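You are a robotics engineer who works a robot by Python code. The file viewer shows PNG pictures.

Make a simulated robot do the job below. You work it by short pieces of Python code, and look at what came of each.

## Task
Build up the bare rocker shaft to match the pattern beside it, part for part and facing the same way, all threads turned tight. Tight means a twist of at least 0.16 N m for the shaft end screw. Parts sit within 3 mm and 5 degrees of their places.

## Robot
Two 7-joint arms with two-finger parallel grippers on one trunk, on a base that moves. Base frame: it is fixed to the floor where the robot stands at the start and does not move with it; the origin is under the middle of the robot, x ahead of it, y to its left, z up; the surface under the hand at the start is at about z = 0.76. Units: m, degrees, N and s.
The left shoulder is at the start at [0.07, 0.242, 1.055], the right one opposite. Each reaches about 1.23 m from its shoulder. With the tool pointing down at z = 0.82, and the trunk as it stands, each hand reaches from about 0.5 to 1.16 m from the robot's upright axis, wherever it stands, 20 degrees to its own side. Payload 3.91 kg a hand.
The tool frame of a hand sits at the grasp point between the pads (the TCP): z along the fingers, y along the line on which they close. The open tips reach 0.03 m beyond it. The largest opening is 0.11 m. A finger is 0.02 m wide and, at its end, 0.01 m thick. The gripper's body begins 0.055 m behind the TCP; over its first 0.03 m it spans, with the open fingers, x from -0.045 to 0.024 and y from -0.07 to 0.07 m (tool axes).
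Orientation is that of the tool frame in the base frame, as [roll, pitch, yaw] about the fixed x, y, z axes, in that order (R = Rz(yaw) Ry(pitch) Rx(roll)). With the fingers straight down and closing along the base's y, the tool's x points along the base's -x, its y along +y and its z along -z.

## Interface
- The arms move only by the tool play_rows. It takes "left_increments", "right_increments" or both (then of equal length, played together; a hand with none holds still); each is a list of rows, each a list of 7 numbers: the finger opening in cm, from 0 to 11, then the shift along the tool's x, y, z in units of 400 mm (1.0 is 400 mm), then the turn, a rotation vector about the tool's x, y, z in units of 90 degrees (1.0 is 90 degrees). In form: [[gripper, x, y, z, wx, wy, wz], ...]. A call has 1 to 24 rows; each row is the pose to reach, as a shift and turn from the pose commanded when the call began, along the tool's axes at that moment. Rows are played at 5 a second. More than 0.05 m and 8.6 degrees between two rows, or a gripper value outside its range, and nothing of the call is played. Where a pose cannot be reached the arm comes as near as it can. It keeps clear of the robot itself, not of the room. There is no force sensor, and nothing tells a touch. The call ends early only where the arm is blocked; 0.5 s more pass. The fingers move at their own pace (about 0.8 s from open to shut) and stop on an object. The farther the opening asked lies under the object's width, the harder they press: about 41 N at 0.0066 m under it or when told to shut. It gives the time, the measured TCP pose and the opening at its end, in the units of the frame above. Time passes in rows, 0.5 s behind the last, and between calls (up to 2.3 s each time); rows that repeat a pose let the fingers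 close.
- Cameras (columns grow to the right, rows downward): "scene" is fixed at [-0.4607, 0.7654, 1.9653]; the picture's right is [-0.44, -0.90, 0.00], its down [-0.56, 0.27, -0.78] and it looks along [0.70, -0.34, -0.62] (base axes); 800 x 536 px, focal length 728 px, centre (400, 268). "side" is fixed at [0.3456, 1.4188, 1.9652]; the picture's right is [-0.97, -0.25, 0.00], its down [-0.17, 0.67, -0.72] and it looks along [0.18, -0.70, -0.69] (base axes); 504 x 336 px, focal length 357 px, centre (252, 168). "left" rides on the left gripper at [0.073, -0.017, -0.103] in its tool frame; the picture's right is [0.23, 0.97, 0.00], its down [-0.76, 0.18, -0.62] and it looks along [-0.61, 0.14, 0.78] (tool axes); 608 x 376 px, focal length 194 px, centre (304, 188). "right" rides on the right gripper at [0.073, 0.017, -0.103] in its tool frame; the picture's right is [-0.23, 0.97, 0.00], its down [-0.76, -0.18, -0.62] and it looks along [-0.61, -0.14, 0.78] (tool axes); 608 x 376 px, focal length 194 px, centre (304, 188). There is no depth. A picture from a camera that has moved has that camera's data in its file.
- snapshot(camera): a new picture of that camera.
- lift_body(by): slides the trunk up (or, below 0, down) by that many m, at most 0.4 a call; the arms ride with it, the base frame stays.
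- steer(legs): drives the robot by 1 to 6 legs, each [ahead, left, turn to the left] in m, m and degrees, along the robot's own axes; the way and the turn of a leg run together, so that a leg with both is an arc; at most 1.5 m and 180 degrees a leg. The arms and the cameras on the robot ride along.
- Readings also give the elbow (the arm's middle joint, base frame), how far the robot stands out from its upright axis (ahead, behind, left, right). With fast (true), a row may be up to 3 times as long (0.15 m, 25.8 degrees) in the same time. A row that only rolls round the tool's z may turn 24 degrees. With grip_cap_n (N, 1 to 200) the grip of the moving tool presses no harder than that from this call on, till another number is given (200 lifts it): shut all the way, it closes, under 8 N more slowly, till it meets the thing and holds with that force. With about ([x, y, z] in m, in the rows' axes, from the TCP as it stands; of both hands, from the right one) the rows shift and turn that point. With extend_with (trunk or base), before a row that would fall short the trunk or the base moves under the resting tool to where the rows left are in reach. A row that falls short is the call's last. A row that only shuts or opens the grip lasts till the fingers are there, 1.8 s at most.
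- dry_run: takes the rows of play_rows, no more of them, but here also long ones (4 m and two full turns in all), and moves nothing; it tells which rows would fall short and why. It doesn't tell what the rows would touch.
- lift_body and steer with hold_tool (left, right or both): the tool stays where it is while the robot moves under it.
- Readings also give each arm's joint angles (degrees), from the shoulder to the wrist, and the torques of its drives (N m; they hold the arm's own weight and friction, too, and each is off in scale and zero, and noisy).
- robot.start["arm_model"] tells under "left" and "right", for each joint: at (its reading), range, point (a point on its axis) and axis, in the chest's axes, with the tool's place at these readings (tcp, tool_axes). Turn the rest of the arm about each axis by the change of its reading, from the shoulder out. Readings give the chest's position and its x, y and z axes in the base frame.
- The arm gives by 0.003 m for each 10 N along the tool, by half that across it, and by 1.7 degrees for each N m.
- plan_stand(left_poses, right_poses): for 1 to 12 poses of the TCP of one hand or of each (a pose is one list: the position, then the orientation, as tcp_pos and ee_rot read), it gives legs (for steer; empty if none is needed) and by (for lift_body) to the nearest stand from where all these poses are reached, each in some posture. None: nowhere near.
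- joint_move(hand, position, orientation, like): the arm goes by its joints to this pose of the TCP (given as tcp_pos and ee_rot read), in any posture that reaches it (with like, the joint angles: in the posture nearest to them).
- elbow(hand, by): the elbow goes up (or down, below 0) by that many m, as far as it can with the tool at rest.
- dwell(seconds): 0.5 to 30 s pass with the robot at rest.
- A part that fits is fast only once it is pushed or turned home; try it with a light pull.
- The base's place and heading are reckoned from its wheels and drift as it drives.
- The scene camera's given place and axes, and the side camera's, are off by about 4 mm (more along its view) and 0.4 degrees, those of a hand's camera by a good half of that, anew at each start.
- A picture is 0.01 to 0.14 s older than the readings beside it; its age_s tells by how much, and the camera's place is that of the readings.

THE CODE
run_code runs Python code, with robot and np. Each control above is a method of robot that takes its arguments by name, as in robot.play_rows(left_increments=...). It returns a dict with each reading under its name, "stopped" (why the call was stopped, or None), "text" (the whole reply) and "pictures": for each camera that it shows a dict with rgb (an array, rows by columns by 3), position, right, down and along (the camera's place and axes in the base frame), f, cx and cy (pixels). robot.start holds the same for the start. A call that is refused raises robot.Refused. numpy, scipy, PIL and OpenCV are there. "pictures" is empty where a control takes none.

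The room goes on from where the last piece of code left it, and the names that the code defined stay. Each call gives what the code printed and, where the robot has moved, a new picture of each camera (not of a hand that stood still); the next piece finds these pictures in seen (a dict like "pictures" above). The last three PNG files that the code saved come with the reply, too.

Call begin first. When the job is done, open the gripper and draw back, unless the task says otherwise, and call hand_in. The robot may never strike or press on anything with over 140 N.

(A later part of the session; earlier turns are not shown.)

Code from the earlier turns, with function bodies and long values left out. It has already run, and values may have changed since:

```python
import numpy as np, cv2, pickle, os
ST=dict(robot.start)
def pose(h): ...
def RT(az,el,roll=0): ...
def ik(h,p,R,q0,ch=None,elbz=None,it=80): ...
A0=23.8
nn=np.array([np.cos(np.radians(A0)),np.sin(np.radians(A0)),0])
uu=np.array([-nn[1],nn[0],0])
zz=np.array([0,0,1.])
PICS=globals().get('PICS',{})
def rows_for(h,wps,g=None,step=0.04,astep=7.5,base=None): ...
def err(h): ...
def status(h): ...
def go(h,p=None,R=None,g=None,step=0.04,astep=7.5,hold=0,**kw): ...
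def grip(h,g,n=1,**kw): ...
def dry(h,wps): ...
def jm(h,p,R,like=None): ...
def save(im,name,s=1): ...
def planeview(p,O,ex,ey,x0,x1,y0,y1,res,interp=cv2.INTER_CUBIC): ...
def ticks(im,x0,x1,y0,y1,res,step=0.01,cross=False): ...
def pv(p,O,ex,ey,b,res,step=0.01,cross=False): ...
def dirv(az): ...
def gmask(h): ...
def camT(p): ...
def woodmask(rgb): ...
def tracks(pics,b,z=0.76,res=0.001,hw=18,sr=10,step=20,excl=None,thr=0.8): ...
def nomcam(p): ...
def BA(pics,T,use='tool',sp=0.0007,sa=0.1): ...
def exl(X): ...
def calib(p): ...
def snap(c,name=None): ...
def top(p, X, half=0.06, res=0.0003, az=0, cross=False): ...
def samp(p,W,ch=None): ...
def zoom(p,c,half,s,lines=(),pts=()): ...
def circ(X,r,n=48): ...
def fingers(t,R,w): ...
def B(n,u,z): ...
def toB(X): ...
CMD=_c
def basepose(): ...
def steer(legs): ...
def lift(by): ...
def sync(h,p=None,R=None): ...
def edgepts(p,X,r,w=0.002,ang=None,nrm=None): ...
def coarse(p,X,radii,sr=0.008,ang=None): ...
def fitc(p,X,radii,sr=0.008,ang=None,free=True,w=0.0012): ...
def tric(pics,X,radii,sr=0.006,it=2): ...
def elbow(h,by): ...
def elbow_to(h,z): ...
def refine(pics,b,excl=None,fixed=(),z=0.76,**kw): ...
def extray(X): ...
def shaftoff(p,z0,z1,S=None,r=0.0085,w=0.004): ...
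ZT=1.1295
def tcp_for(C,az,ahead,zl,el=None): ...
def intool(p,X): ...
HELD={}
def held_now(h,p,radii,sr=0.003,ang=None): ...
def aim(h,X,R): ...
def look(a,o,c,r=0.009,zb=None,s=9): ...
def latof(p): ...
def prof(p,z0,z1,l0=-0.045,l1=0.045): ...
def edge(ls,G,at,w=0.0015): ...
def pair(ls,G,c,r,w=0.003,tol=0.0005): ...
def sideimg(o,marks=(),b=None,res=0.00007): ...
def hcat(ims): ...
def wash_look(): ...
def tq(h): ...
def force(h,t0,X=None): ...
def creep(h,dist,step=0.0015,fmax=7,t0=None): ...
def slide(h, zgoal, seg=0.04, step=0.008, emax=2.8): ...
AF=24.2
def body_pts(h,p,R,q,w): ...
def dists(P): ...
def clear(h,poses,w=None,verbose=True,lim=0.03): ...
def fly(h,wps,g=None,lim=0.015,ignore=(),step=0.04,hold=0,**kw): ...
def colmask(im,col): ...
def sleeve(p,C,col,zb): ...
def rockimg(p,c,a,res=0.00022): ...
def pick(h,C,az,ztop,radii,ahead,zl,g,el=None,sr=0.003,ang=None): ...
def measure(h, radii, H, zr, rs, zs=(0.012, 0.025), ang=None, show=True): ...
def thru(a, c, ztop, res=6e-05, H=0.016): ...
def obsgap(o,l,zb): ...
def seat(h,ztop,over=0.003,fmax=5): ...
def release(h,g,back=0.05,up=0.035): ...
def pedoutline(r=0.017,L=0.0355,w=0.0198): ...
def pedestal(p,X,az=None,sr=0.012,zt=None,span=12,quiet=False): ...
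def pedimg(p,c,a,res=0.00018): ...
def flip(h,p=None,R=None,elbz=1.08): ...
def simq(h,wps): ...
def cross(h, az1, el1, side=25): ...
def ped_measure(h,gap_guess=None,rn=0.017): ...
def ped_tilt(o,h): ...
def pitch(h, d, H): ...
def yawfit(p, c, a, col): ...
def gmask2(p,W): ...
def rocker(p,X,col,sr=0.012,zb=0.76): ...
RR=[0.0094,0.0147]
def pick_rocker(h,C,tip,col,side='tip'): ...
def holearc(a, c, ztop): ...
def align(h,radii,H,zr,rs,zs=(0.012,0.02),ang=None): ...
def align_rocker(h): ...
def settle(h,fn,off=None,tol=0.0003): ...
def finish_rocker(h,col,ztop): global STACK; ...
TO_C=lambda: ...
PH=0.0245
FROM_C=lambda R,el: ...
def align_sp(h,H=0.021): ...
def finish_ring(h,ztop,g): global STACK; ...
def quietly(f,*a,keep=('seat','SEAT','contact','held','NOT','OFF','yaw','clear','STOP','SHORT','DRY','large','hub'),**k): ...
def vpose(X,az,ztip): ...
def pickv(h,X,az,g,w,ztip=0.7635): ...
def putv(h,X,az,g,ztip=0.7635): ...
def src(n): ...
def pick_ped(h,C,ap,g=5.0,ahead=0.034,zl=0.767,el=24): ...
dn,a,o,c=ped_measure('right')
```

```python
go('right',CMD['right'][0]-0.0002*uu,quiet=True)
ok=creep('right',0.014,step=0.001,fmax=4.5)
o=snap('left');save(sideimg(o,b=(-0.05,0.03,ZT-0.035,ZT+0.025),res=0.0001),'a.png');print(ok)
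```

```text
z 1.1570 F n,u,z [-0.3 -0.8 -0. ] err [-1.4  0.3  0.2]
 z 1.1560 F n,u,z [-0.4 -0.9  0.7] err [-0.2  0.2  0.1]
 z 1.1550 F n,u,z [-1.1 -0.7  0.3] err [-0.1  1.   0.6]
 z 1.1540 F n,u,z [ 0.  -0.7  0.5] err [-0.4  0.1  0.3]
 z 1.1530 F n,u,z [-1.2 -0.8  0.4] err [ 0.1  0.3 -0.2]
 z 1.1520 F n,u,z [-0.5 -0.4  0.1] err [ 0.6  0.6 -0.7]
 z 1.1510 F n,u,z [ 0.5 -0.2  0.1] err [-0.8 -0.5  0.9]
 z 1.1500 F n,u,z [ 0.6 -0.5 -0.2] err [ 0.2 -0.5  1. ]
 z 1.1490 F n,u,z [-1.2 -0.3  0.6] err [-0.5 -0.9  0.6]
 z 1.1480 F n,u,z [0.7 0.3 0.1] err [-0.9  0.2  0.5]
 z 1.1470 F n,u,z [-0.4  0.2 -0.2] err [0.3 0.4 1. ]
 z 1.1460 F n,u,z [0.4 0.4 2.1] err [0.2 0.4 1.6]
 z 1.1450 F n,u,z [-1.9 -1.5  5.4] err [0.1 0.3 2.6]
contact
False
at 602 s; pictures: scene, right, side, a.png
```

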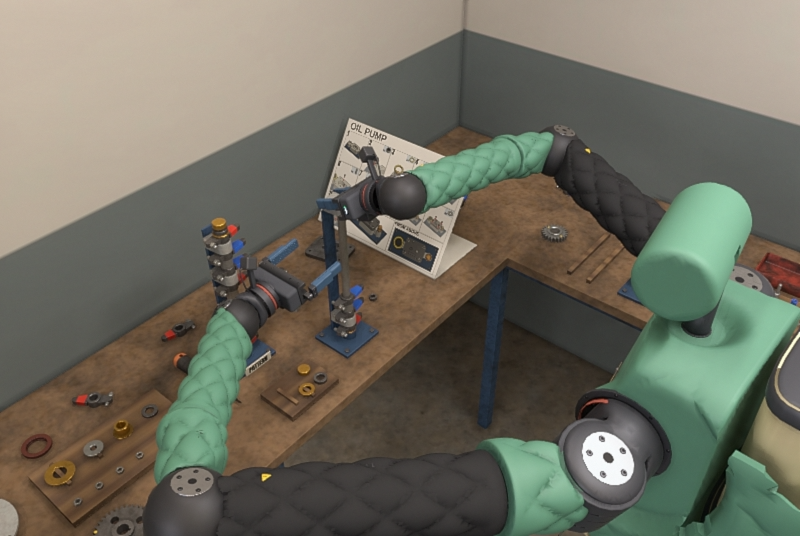

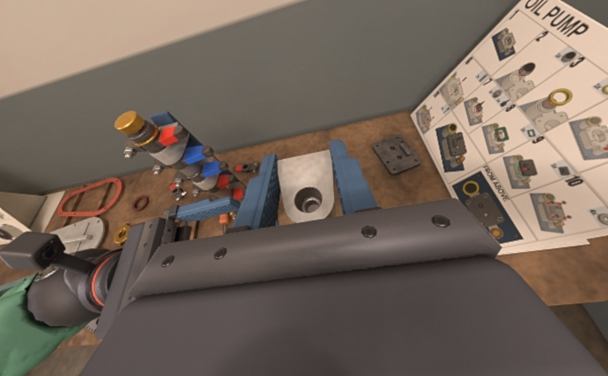

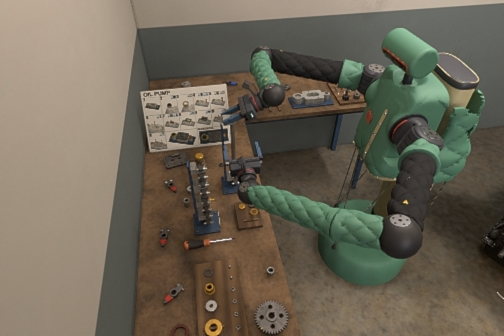

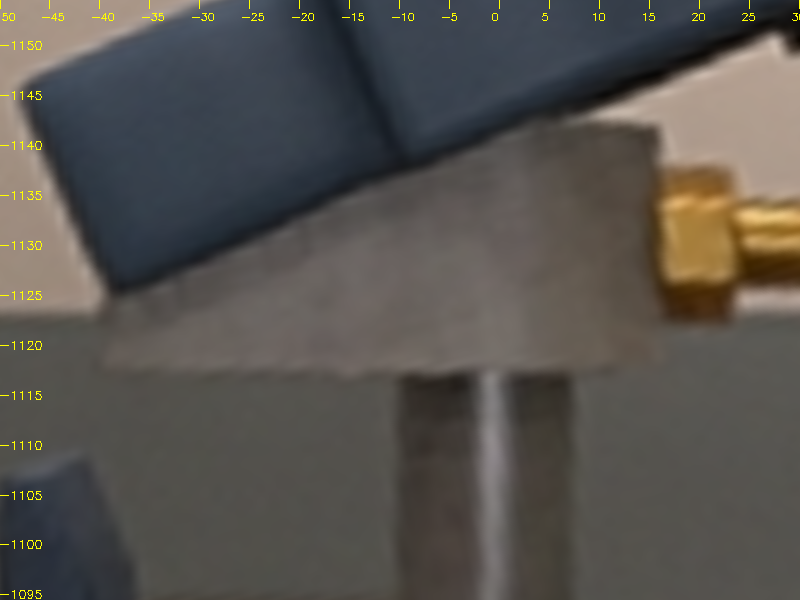

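```python
go('right',CMD['right'][0]+0.004*zz+0.0004*nn-0.0001*uu,step=0.002,hold=1,quiet=True)
def ped_in(h):
    oh='left' if h=='right' else 'right'
    a=snap(h);o=snap(oh);X=a['t']+a['R']@HELD[h]
    c,ap=pedestal(a,X,AF,sr=0.002,zt=X[2],quiet=True);zb=c[2]-PH
    v,lo=latof(o);sg=np.sign(lo@nn)
    ls,G=prof(o,zb-0.02,zb-0.005);so=pair(ls,G,0.0,0.009,0.004,0.0004)
    ls,G=prof(o,zb+0.019,zb+0.022);ne,g=edge(ls,G,so[0]-sg*0.017,0.0015)
    print('  nose OFF n %.2f (%d)'%(sg*(ne+sg*0.017-so[0])*1000,g),'arc',np.round(np.array(holearc(a,c,ZT))*[1,1000,1000],2),'zb',round(zb,4))
    b=(-0.025,0.05) if sg>0 else(-0.05,0.025)
    save(hcat([thru(a,c,ZT),sideimg(o,b=b+(zb-0.02,zb+0.033),res=0.0001)]),'a.png')
ped_in('right')
```

```text
nose OFF n 0.04 (108) arc [4.  0.3 0.3] zb 1.1217
at 603 s; pictures: scene, side, a.png
```

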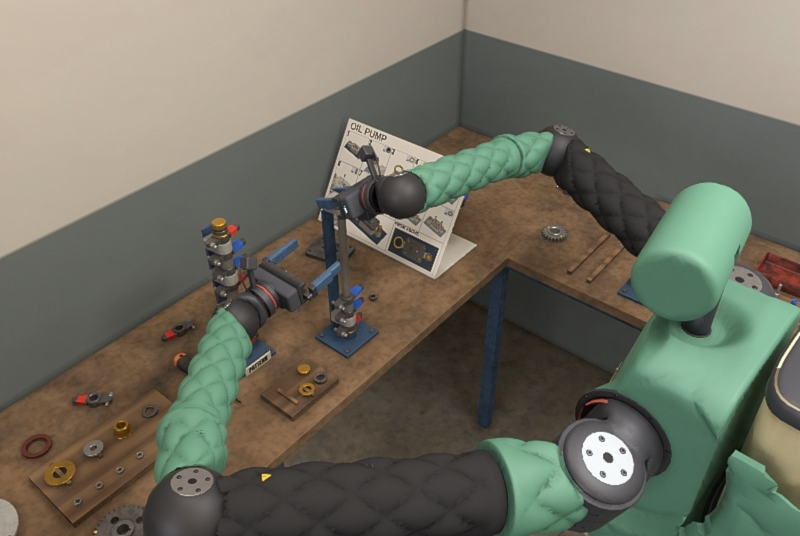

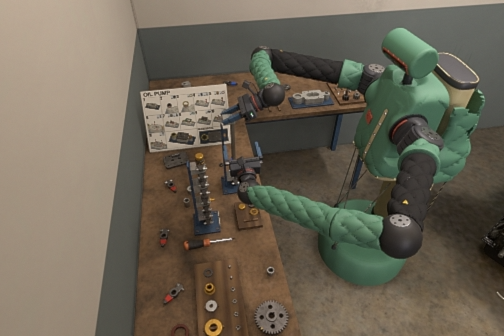

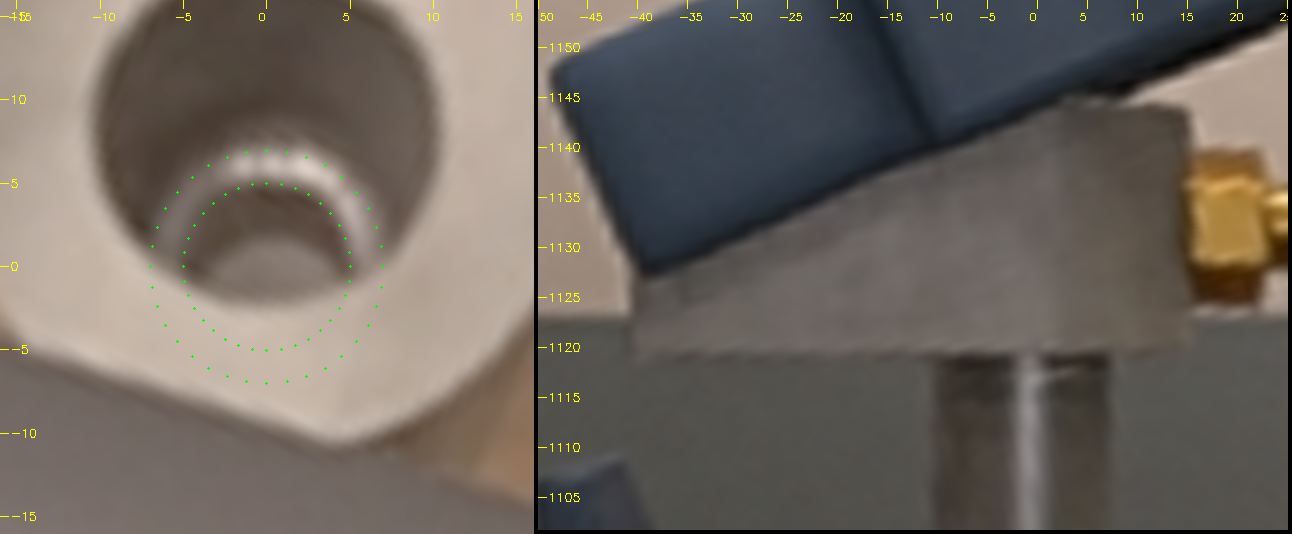

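```python
go('right',CMD['right'][0]-0.0001*uu,quiet=True)
ok=creep('right',0.012,step=0.001,fmax=4.5);print(ok)
ped_in('right')
```

```text
z 1.1480 F n,u,z [-0.6 -0.2 -0.1] err [-0.6  0.8  0.7]
 z 1.1470 F n,u,z [-0.6 -0.2 -0.4] err [-1.4  0.7 -0.1]
 z 1.1460 F n,u,z [-0.4  0.5 -0. ] err [0.1 0.  1.6]
 z 1.1450 F n,u,z [ 0.3  0.4 -0.2] err [-0.4  0.9  1. ]
 z 1.1440 F n,u,z [-0.1  1.3  0.2] err [-0.8  0.2  0.7]
 z 1.1430 F n,u,z [-0.3  0.7 -0.1] err [-0.4 -0.2  0.2]
 z 1.1420 F n,u,z [-1.   0.2  0.3] err [-0.2  0.4 -0.6]
 z 1.1410 F n,u,z [-0.3  0.8 -0.3] err [0.1 0.3 0.8]
 z 1.1400 F n,u,z [-0.6  0.2  0.3] err [-0.9 -0.2  1.5]
 z 1.1390 F n,u,z [-0.   1.  -0.2] err [ 0.3 -0.4  1.6]
 z 1.1380 F n,u,z [ 0.9  1.  -0.5] err [ 0.6 -0.7 -0.2]
 z 1.1370 F n,u,z [ 0.4  1.5 -0.4] err [0.4 0.1 0.8]
True
  nose OFF n 0.03 (105) arc [ 5.32 -0.4  -0.2 ] zb 1.1097
at 609 s; pictures: scene, right, side, a.png
```

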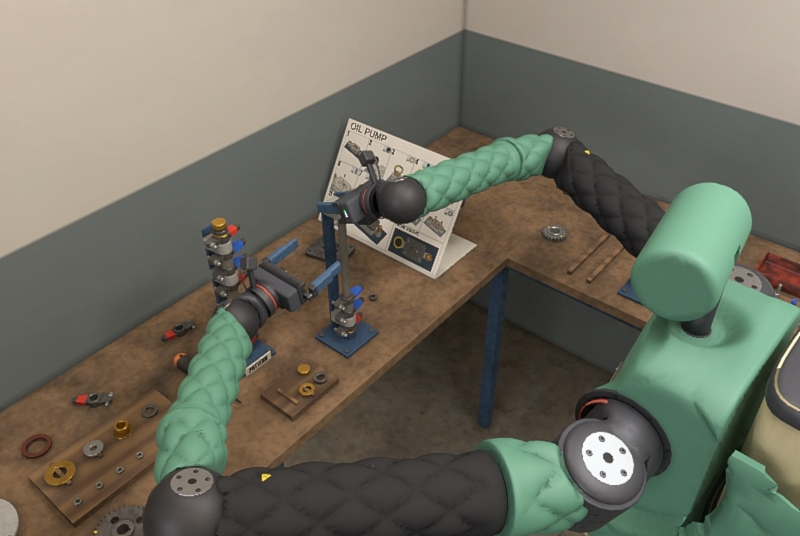

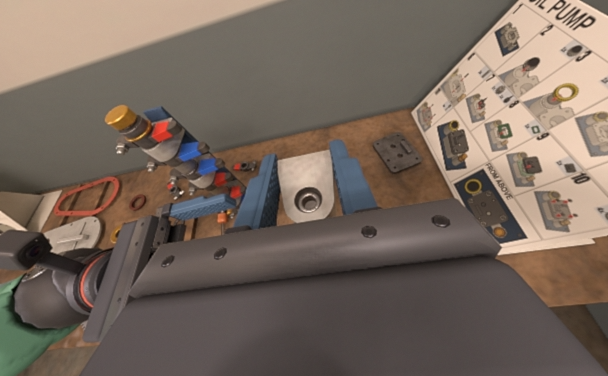

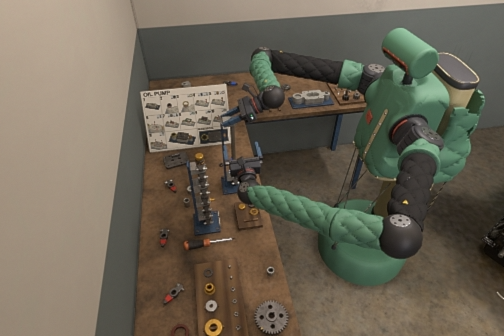

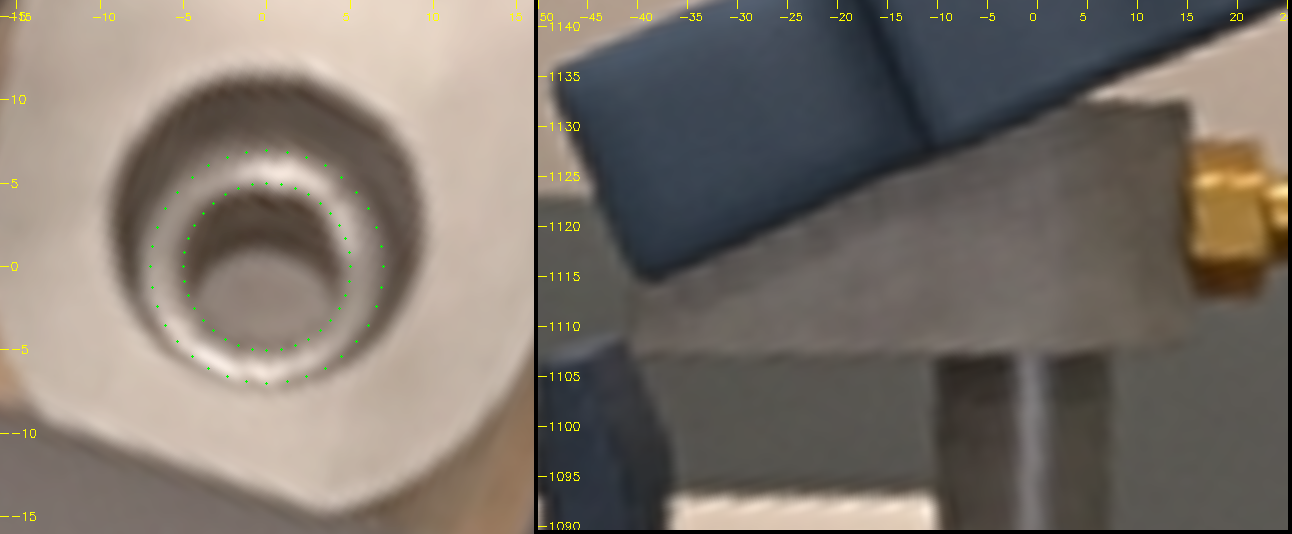

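```python
fly('left',[(B(-0.03,0.17,ZT-0.059),None)])
hit=seat('right',0.916,seg=0.035,step=0.006)
z=(pose('right')[0]+CMD['right'][1]@HELD['right'])[2];print(hit,z)
a=snap('right');save(zoom(a,(304,172),70,5),'a.png')
```

```text
clear {'pattern': (48, 'body', 0)} of 2 margin 14
left pos [0.6078 0.4756 1.072 ] err mm [ 0.4 -0.8  1.5] deg [-0.1  0.1 -0. ] w 0.1098 q [ 112.   62. -122.  108. -150.  -50.   64.] elb [0.05 0.78 1.17]
  clear {'shaft': (4, 'finger', 0), 'stack': (9, 'finger', 5)} of 6 margin 24
 z 1.119 err [-0.3  0.3  0.9] [ 0.  -0.1 -0.2] w 0.0395 tq [-1.24  0.48  0.03] elb 1.11
 z 1.104 err [ 0.3 -0.3  0.1] [ 0.  -0.1 -0.2] w 0.0395 tq [-1.23  0.25 -0.09] elb 1.11
 z 1.069 err [ 0.8 -1.   0. ] [ 0.  -0.1 -0.2] w 0.0395 tq [-1.18  0.32 -0.04] elb 1.09
 z 1.034 err [-0.8  0.2 -0.4] [ 0.  -0.1 -0.3] w 0.0395 tq [-1.13  0.15 -0.06] elb 1.07
 z 0.999 err [-0.3 -0.1  1.4] [ 0.  -0.2 -0.3] w 0.0395 tq [-1.17  0.29 -0.04] elb 1.05
 z 0.964 err [0.2 1.1 0.5] [ 0.  -0.2 -0.3] w 0.0395 tq [-1.29  0.15 -0.06] elb 1.03
 z 0.929 err [-1.   0.9  0.3] [ 0.  -0.2 -0.3] w 0.0395 tq [-1.08  0.11 -0.15] elb 1.01
 z 0.920 err [0.1 0.7 1.7] [ 0.  -0.2 -0.3] w 0.0395 tq [-1.15  0.07  0.02] elb 1.01
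 z 0.9218 F n,u,z [-0.3 -0.1  0.5] err [-0.2 -0.3  1.3]
 z 0.9209 F n,u,z [ 2.1  0.3 -0.2] err [ 0.3 -0.7  1.1]
 z 0.9200 F n,u,z [-0.5 -0.5  1.9] err [ 0.2 -0.8  1.5]
 z 0.9190 F n,u,z [-1.2  0.1  5.5] err [-0.1 -0.3  1.6]
contact
  seat ref z 0.91575
True 0.9173164552854441
at 623 s; pictures: scene, right, left, side, a.png
```

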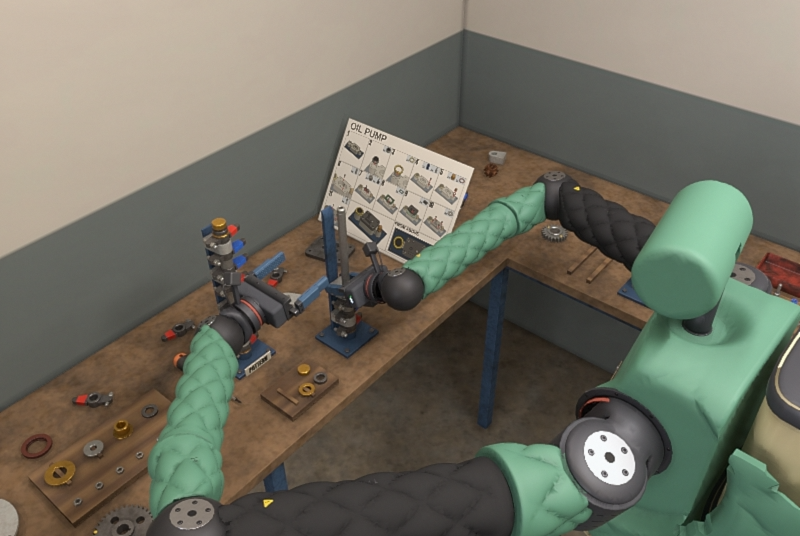

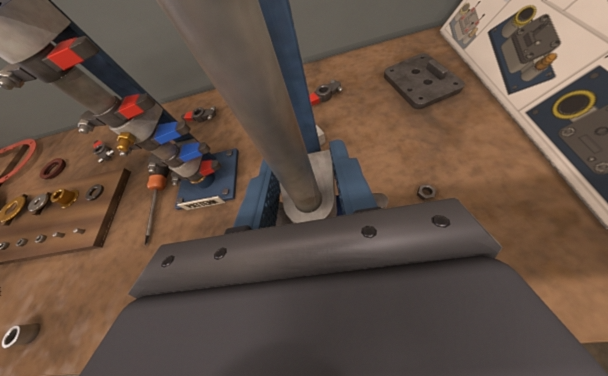

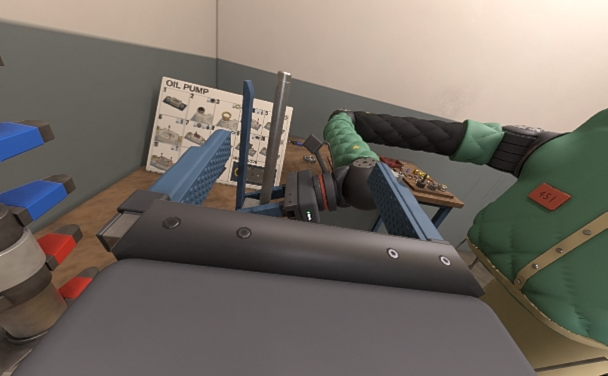

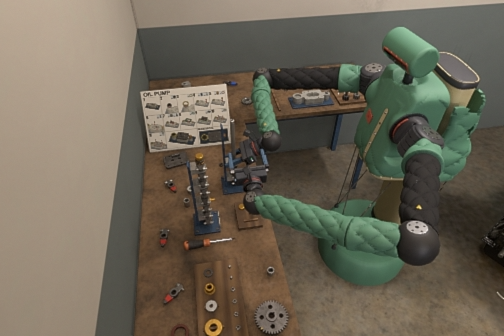

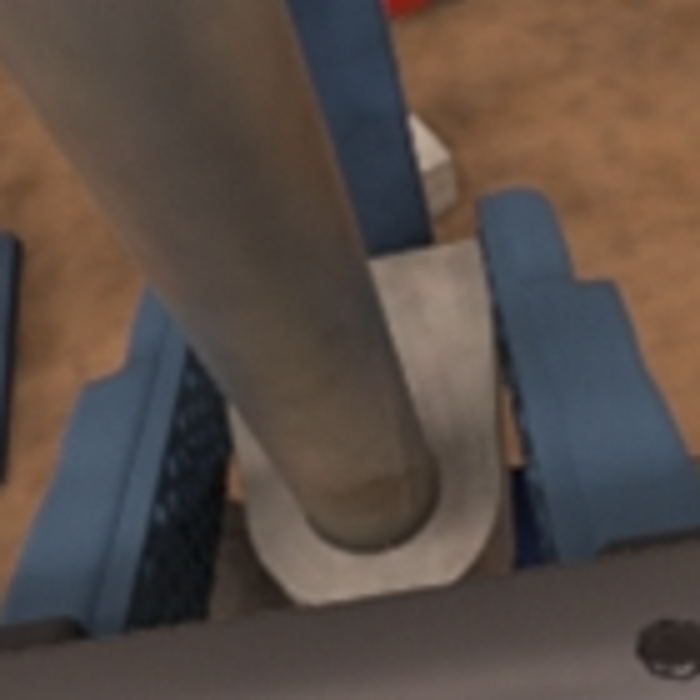

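```python
release('right',5.0,0.07,0.02);STACK=0.916
a=snap('right');save(pedimg(a,B(0.001,0,0.916),AF),'a.png')
OBS_FR=(B(-0.12,0.0,ZT-0.059),RT(A0,-8))
R2=np.array([0.765,0.90,0.778]);tR2=64
p,R=tcp_for(R2,tR2,0.004,0.7625,45)
wl=[(B(-0.08,0.24,1.07),RT(A0-70,5)),(B(-0.06,0.35,1.05),RT(A0-30,25)),(B(0.05,0.42,1.0),RT(A0+10,40)),(p+0.05*zz-0.025*dirv(tR2),R)]
ps=rows_for('left',wl);clear('left',ps);print(dry('left',wl)['text'])
q=np.array(ST['left_joint angles'])
for i,(pp,RR_) in enumerate(ps):
    q,e,el=ik('left',pp,RR_,q,it=15)
    if i%4==0: print(i,np.round(q))
```

```text
right pos [0.6509 0.3072 0.9402] err mm [-0.3 -1.6  0.2] deg [-0.  -0.  -0.2] w 0.0504 q [ 81.  28. -89. 125.  15. -95. -90.] elb [ 0.69 -0.22  1.01]
  clear {'bench': (56, 'finger', 22)} of 23 margin 1
left hand would fall short: row 2, 3, 4, 5, 6 (row 2: joint 3, 5 at its end (1 is at the shoulder); short by 0.038 m and 15.0 degrees; another posture of the arm reaches the last pose; with extend_with the robot looks for a place from which the rows are in reach)
left hand would fall short: row 2, 3, 4, 5, 6 (row 2: joint 3, 5 at its end (1 is at the shoulder); short by 0.038 m and 15.0 degrees; another posture of the arm reaches the last pose; with extend_with the robot looks for a place from which the rows are in reach)
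0 [ 114.   65. -124.  110. -153.  -45.   65.]
4 [ 142.   75. -146.  121. -163.  -22.   78.]
8 [ 164.   87. -146.  117. -163.  -32.  157.]
12 [ 166.   89. -146.  111. -163.  -31.  171.]
16 [ 169.   87. -146.  109. -163.  -15.  171.]
20 [ 119.   45. -145.   88. -122.   49.   96.]
at 626 s; pictures: scene, right, side, a.png
```

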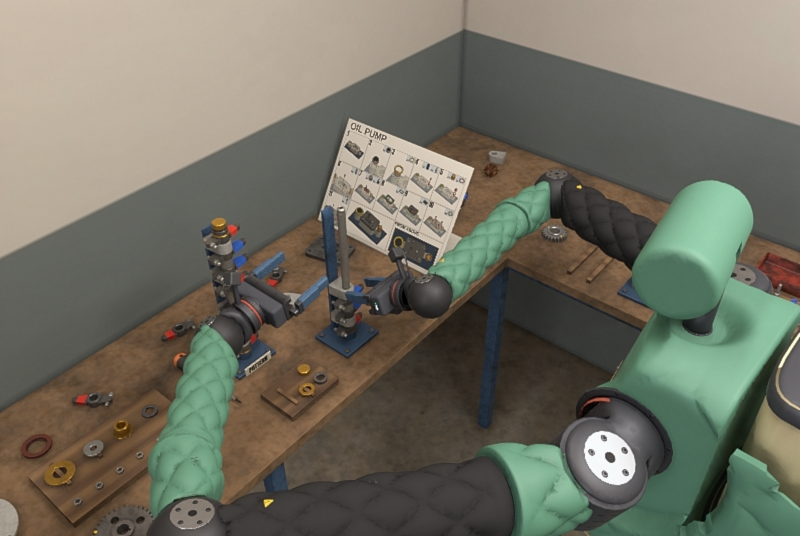

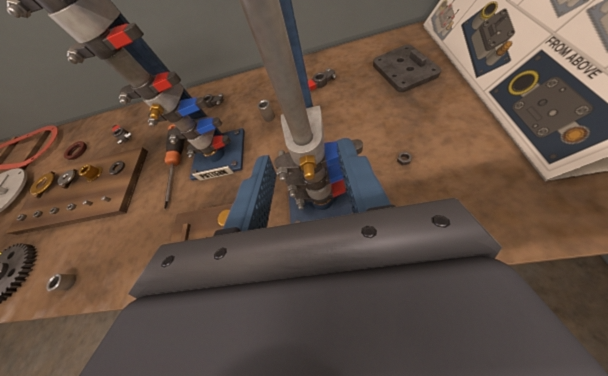

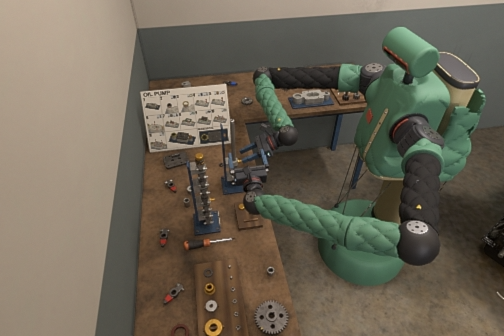

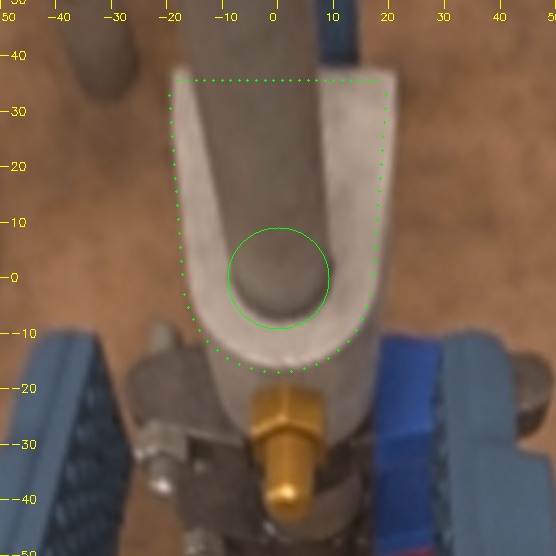

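```python
PF=(B(-0.12,0.44,1.14),RT(A0-70,-10))
fly('left',[(B(-0.08,0.24,1.09),RT(A0-85,-10)),PF])
flip('left',*PF);status('left')
fly('right',[(B(-0.11,0,0.96),RT(A0,15)),OBS_FR],g=11,hold=1)
```

```text
clear {} of 9 margin 1
DRY left hand would fall short: row 8, 9 (row 8: joint 3, 5 at its end (1 is at the shoulder); short by 0.02 m and 1.0 degrees; another posture of the arm reaches the last pose; with extend_with the robot looks for a place from which the rows are in reach)
left pos [0.6078 0.4754 1.0721] err mm [ 0.4 -1.   1.6] deg [-0.1  0.1 -0. ] w 0.1098 q [ 112.   62. -122.  108. -150.  -50.   63.] elb [0.06 0.78 1.17]
Traceback (most recent call last):
  File "code109", line 2, in <module>
    fly('left',[(B(-0.08,0.24,1.09),RT(A0-85,-10)),PF])
    ~~~^^^^^^^^^^^^^^^^^^^^^^^^^^^^^^^^^^^^^^^^^^^^^^^^
RuntimeError: dry
at 626 s; pictures: scene, side
```

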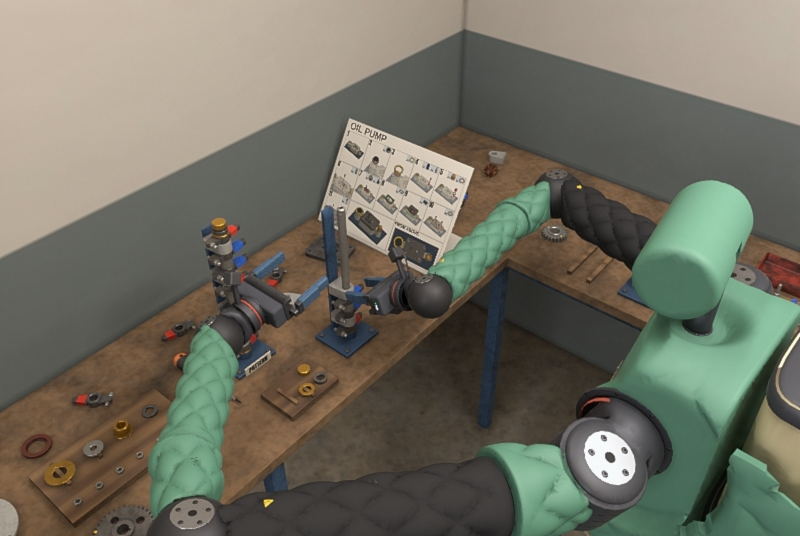

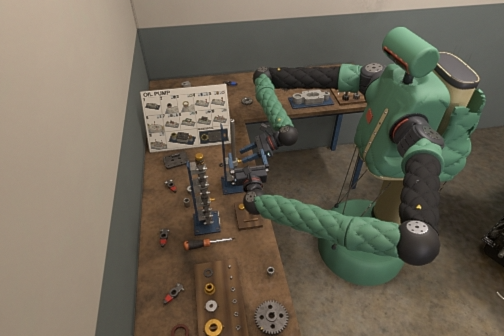

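```python
PF=(B(-0.12,0.38,1.24),RT(A0-65,-32))
fly('left',[(B(-0.08,0.22,1.12),RT(A0-85,-20)),PF])
flip('left',*PF);status('left')
fly('right',[(B(-0.11,0,0.96),RT(A0,15)),OBS_FR],g=11,hold=1)
```

```text
clear {} of 9 margin 17
left pos [0.439  0.6318 1.2422] err mm [-1.3 -0.4  2.2] deg [0.2 0.1 0. ] w 0.1098 q [ 114.   90. -106.  120. -132.  -40.   57.] elb [-0.18  0.77  1.09]
  like [  45.   88.  -38.  118.   46.   40. -122.] 0.0
left pos [0.4407 0.6323 1.2403] err mm [0.4 0.1 0.3] deg [-0.1 -0.1 -0.3] w 0.1098 q [  82.   89.  -73.  119.   47.   39. -122.] elb [-0.18  0.77  1.08]
left pos [0.4407 0.6323 1.2403] err mm [0.4 0.1 0.3] deg [-0.1 -0.1 -0.3] w 0.1098 q [  82.   89.  -73.  119.   47.   39. -122.] elb [-0.18  0.77  1.08]
  clear {'stack': (30, 'finger', 0)} of 6 margin 11
right pos [0.5935 0.2855 1.0697] err mm [-0.2  1.  -0.8] deg [-0.1  0.2 -0.1] w 0.1099 q [  91.   26.  -94.  133.  -10. -105.  -89.] elb [ 0.69 -0.21  1.07]
at 637 s; pictures: scene, right, left, side
```

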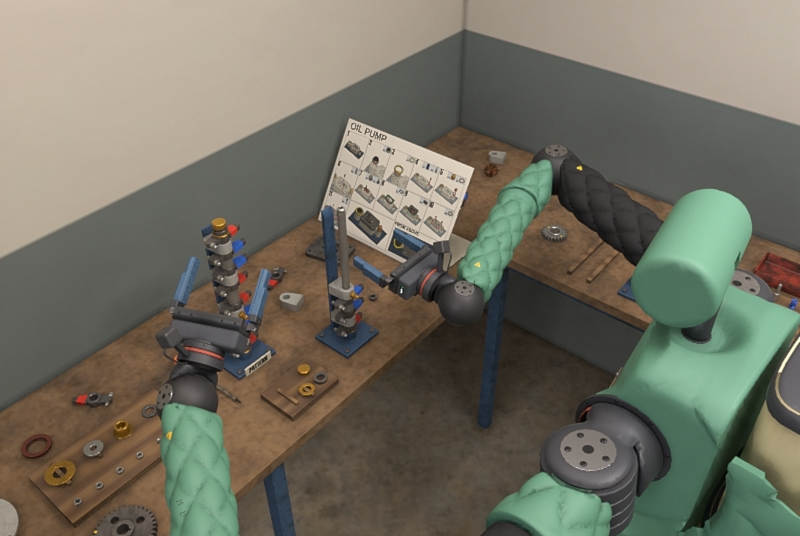

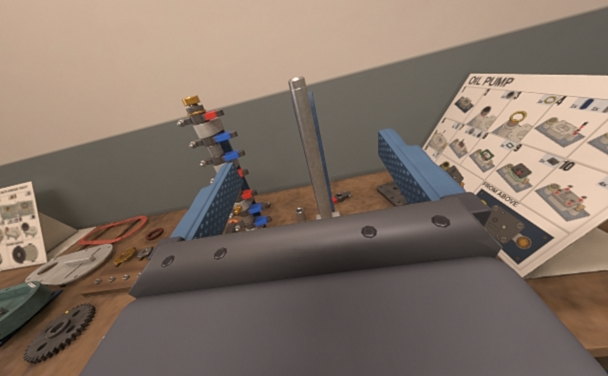

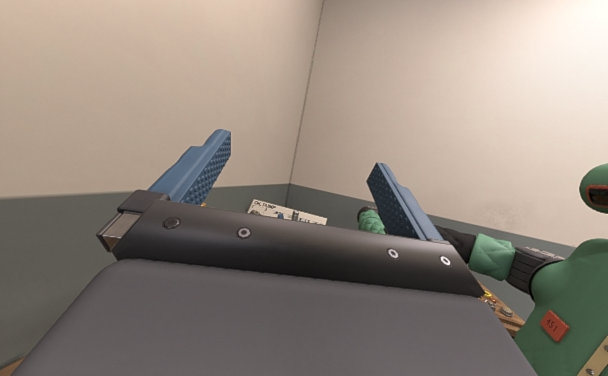

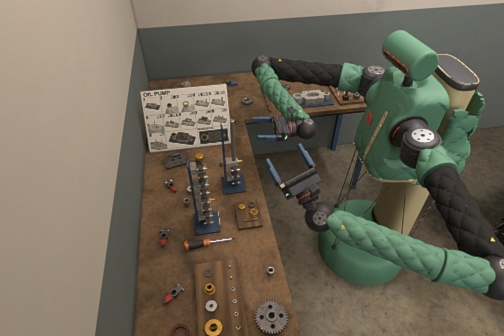

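```python
p,R=tcp_for(R2,tR2,0.004,0.7625,55)
wl=[(B(-0.10,0.40,1.15),RT(A0-60,10)),(B(0.0,0.45,1.03),RT(A0-20,45)),(B(0.15,0.45,0.95),RT(A0+20,55)),(p+0.09*zz-0.06*dirv(tR2),RT(tR2,60))]
fly('left',wl,g=5.5)
a=snap('left')
save(top(a,B(0.22,0.46,0.776),half=0.16,res=0.0004,az=A0),'a.png')
try: print(rocker(a,R2,'red',sr=0.015))
except Exception as e: print(e)
```

```text
clear {} of 23 margin 27
left pos [0.7387 0.8402 0.8827] err mm [ 2.2 -1.4 -0.1] deg [ 0.1 -0.1 -0.2] w 0.0547 q [  81.   49.  -78.   76. -125.   82.   69.] elb [0.19 0.75 1.03]
  rocker [0.7665 0.9001 0.778 ] dia [18.8 29.6] 0.72 tip az 63.1 (centroid 61.6)
(array([0.7665, 0.9001, 0.778 ]), np.float64(63.066930168192165))
at 643 s; pictures: scene, left, side, a.png
```

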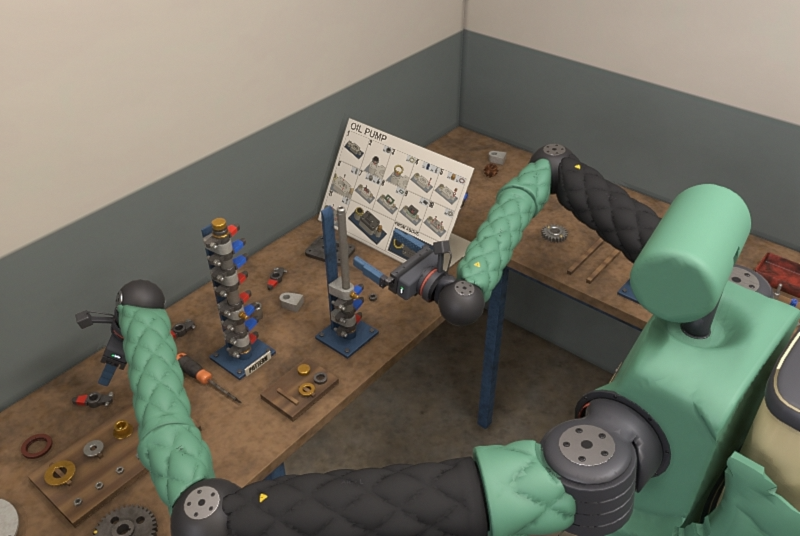

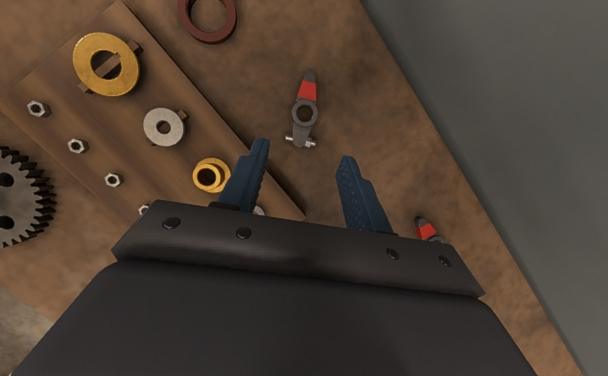

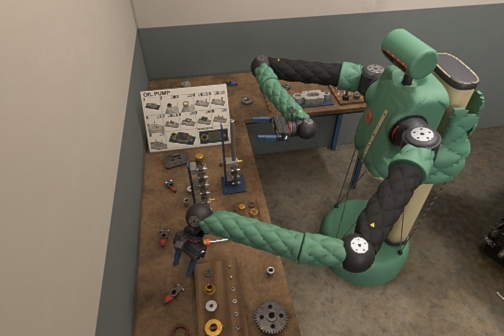

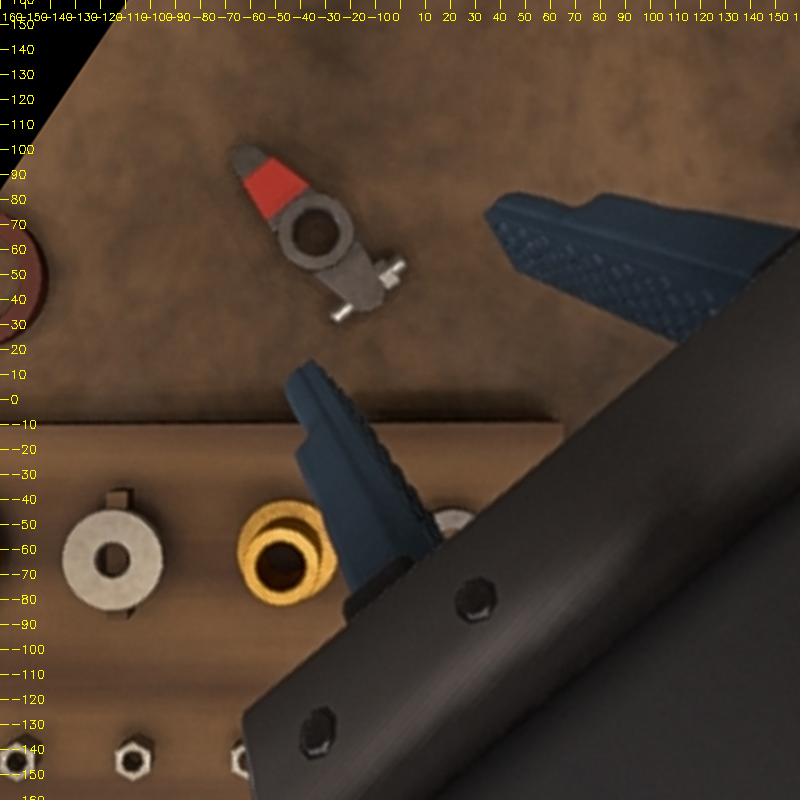

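```python
code='''
def pickt(h,X,az,el,g,w,ahead=0.002,zl=0.7635):
    p,R=tcp_for(X,az,ahead,zl,el)
    fly(h,[(p+0.035*zz,R)],g=g,step=0.02,lim=0.005,quiet=True);go(h,p,R,step=0.008,hold=1,quiet=True)
    a=snap(h)
    grip(h,(w-0.004)*100,4,grip_cap_n=6,quiet=True);w0=ST[h+'_grip_width']
    if abs(w0-w)>0.0025: raise RuntimeError('grip %.4f'%w0)
    grip(h,(w-0.012)*100,2,grip_cap_n=200,quiet=True);print('  widths',w0,ST[h+'_grip_width'])
    go(h,p+0.04*zz,step=0.012,quiet=True);b=snap(h)
    save(hcat([zoom(x,(304,165),55,4) for x in(a,b)]),'a.png')
    if abs(ST[h+'_grip_width']-w)>0.003: raise RuntimeError('lost')
def putt(h,X,az,el,g,ahead=0.002,zl=0.7635):
    p,R=tcp_for(X,az,ahead,zl,el)
    go(h,p+0.012*zz,R,step=0.015,quiet=True);go(h,p+0.004*zz,step=0.004,hold=1,quiet=True)
    quietly(creep,h,0.005,step=0.001,fmax=3.5,keep=())
    print('  down at',round((CMD[h][0][2]-p[2])*1000,1))
    grip(h,g,3,quiet=True);go(h,CMD[h][0]+0.045*zz,step=0.015,quiet=True)
'''
open('lib27.py','w').write(code);exec(code)
R2=np.array([0.7665,0.9001,0.778]);tR2=62.5
p,R=tcp_for(R2,tR2,0.002,0.7635,58)
fly('left',[(p+0.04*zz,R)],g=4.4,quiet=True);a=snap('left');R2,tR2=rocker(a,R2,'red',sr=0.005)
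pickt('left',R2,tR2,58,4.4,0.0294)
R2=B(0.325,0.47,0.778);tR2=35
p,R=tcp_for(R2,tR2,0.002,0.7635,58)
fly('left',[(p+0.04*zz,R)]);putt('left',R2,tR2,58,4.4)
a=snap('left');print(R2,rocker(a,R2,'red',sr=0.005))
```

```text
clear {'bench': (47, 'finger', 1)} of 2 margin 37
  rocker [0.7655 0.8998 0.778 ] dia [18.2 29.7] 0.72 tip az 64.1 (centroid 61.7)
  clear {'bench': (42, 'finger', 0)} of 1 margin 37
  widths 0.0298 0.0294
Traceback (most recent call last):
  File "code112", line 23, in <module>
    pickt('left',R2,tR2,58,4.4,0.0294)
    ~~~~~^^^^^^^^^^^^^^^^^^^^^^^^^^^^^
RuntimeError: lost
at 651 s; pictures: scene, left, side, a.png
```

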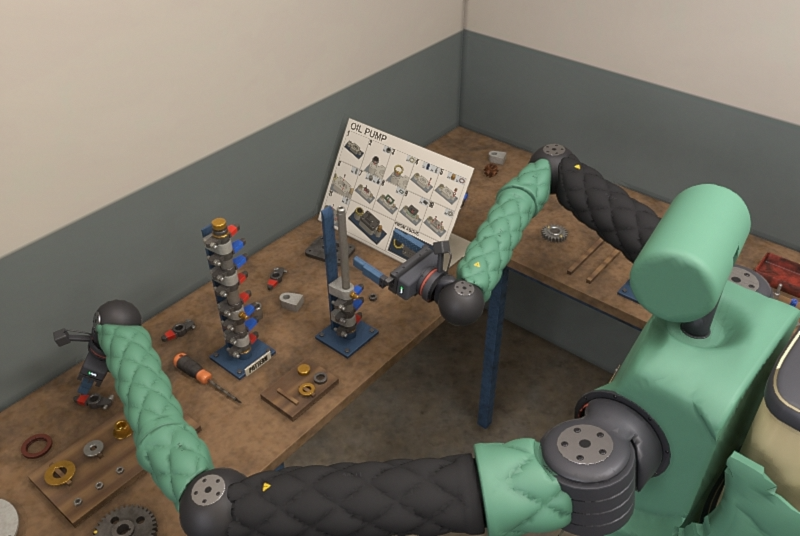

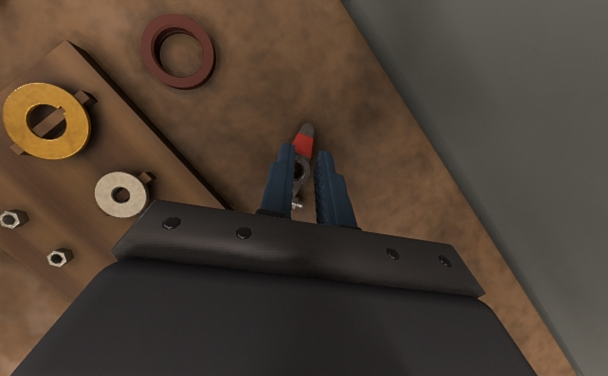

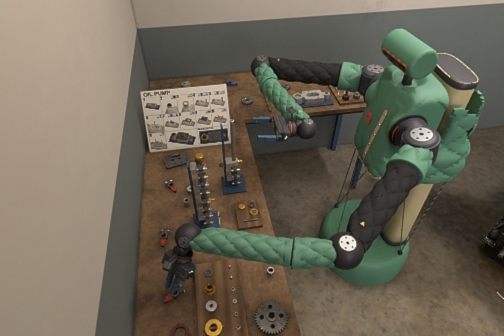

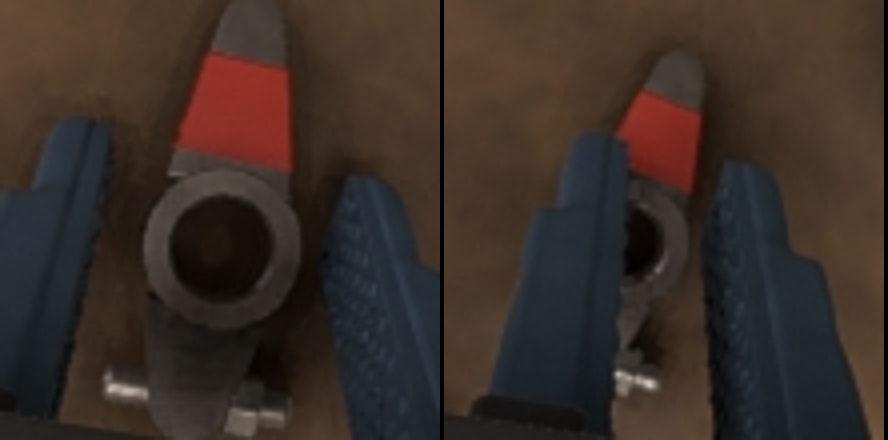

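```python
status('left');print(CMD['left'][0],list(PICS.keys())[-5:] if isinstance(PICS,dict) else len(PICS))
grip('left',4.6,3,quiet=True)
a=snap('left');R2,tR2=rocker(a,R2,'red',sr=0.008)
p,R=tcp_for(R2,tR2,-0.004,0.7635,58)
go('left',p+0.02*zz,R,step=0.01,hold=1);a=snap('left');R2,tR2=rocker(a,R2,'red',sr=0.004)
print(fitc(a,R2,RR,0.003))
save(hcat([zoom(a,(304,165),55,5),rockimg(a,R2,tR2)]),'a.png')
```

```text
left pos [0.7637 0.8948 0.8347] err mm [ 0.6 -0.2  0.5] deg [-0.4  0.2 -0.2] w 0.0167 q [  79.   46.  -78.   65. -127.   75.   64.] elb [0.22 0.73 1.01]
[0.7631 0.895  0.8342] ['t3', 'o0', 'h0', 'h1', 'w1done']
  rocker [0.7617 0.9005 0.778 ] dia [18.  29.6] 0.73 tip az 54.3 (centroid 52.0)
left pos [0.7552 0.8906 0.8142] err mm [ 0.2 -0.7 -0. ] deg [-0.   0.1 -0.2] w 0.0461 q [  77.   48.  -77.   68. -126.   70.   56.] elb [0.19 0.74 1.  ]
  rocker [0.7619 0.9002 0.778 ] dia [19.7 29.3] 0.79 tip az 54.1 (centroid 52.2)
(array([0.7619, 0.9002, 0.778 ]), array([0.0098, 0.0146]), np.float64(0.7876712328767124))
at 653 s; pictures: scene, left, side, a.png
```

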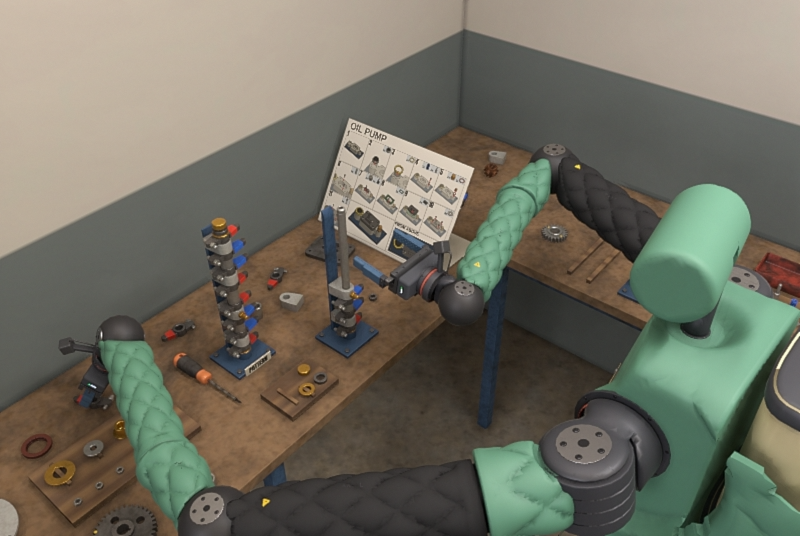

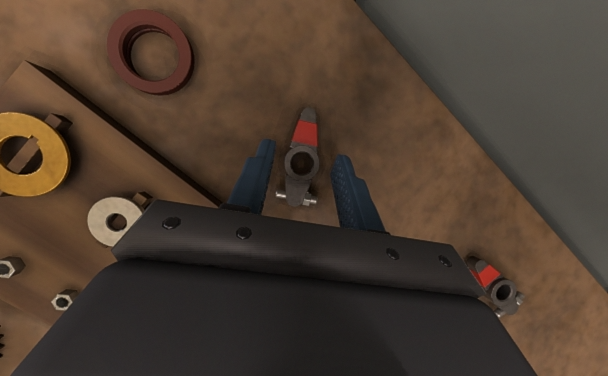

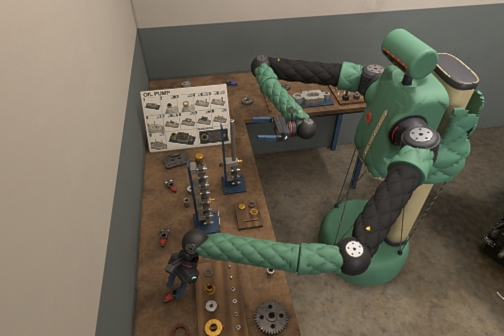

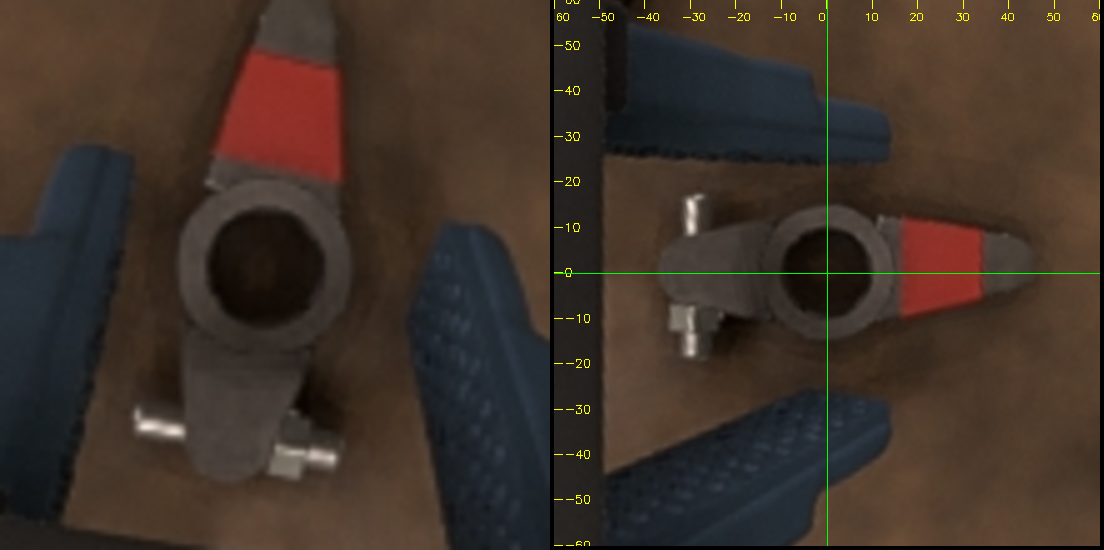

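```python
tR2=53.5
p,R=tcp_for(R2,tR2,-0.004,0.7625,58)
go('left',p,R,step=0.005,hold=1);a=snap('left');print(fitc(a,R2,RR,0.003))
grip('left',0,3,grip_cap_n=200);b=snap('left');print(fitc(b,R2,RR,0.003))
go('left',p+0.006*zz,step=0.003);d=snap('left');print(fitc(d,R2+0.006*zz,RR,0.003))
save(hcat([zoom(x,(304,175),55,4) for x in(a,b,d)]),'a.png')
```

```text
left pos [0.7548 0.8909 0.7933] err mm [-0.3 -0.1  0.1] deg [-0.2  0.1  0.1] w 0.0461 q [  76.   48.  -78.   67. -126.   68.   56.] elb [0.19 0.74 0.99]
(array([0.7622, 0.8996, 0.778 ]), array([0.0099, 0.0148]), np.float64(0.863013698630137))
left pos [0.7543 0.8906 0.7943] err mm [-0.8 -0.4  1.1] deg [-0.1  0.2 -0.3] w 0.0291 q [  76.   48.  -78.   67. -126.   68.   56.] elb [0.19 0.74 0.99]
(array([0.7612, 0.8998, 0.778 ]), array([0.01  , 0.0147]), np.float64(0.8493150684931506))
left pos [0.7542 0.8916 0.7998] err mm [-0.9  0.6  0.6] deg [-0.2  0.2 -0.3] w 0.0291 q [  76.   48.  -77.   67. -125.   68.   56.] elb [0.19 0.74 0.99]
(array([0.7611, 0.9004, 0.784 ]), array([0.01  , 0.0147]), np.float64(0.8287671232876712))
at 657 s; pictures: scene, left, side, a.png
```

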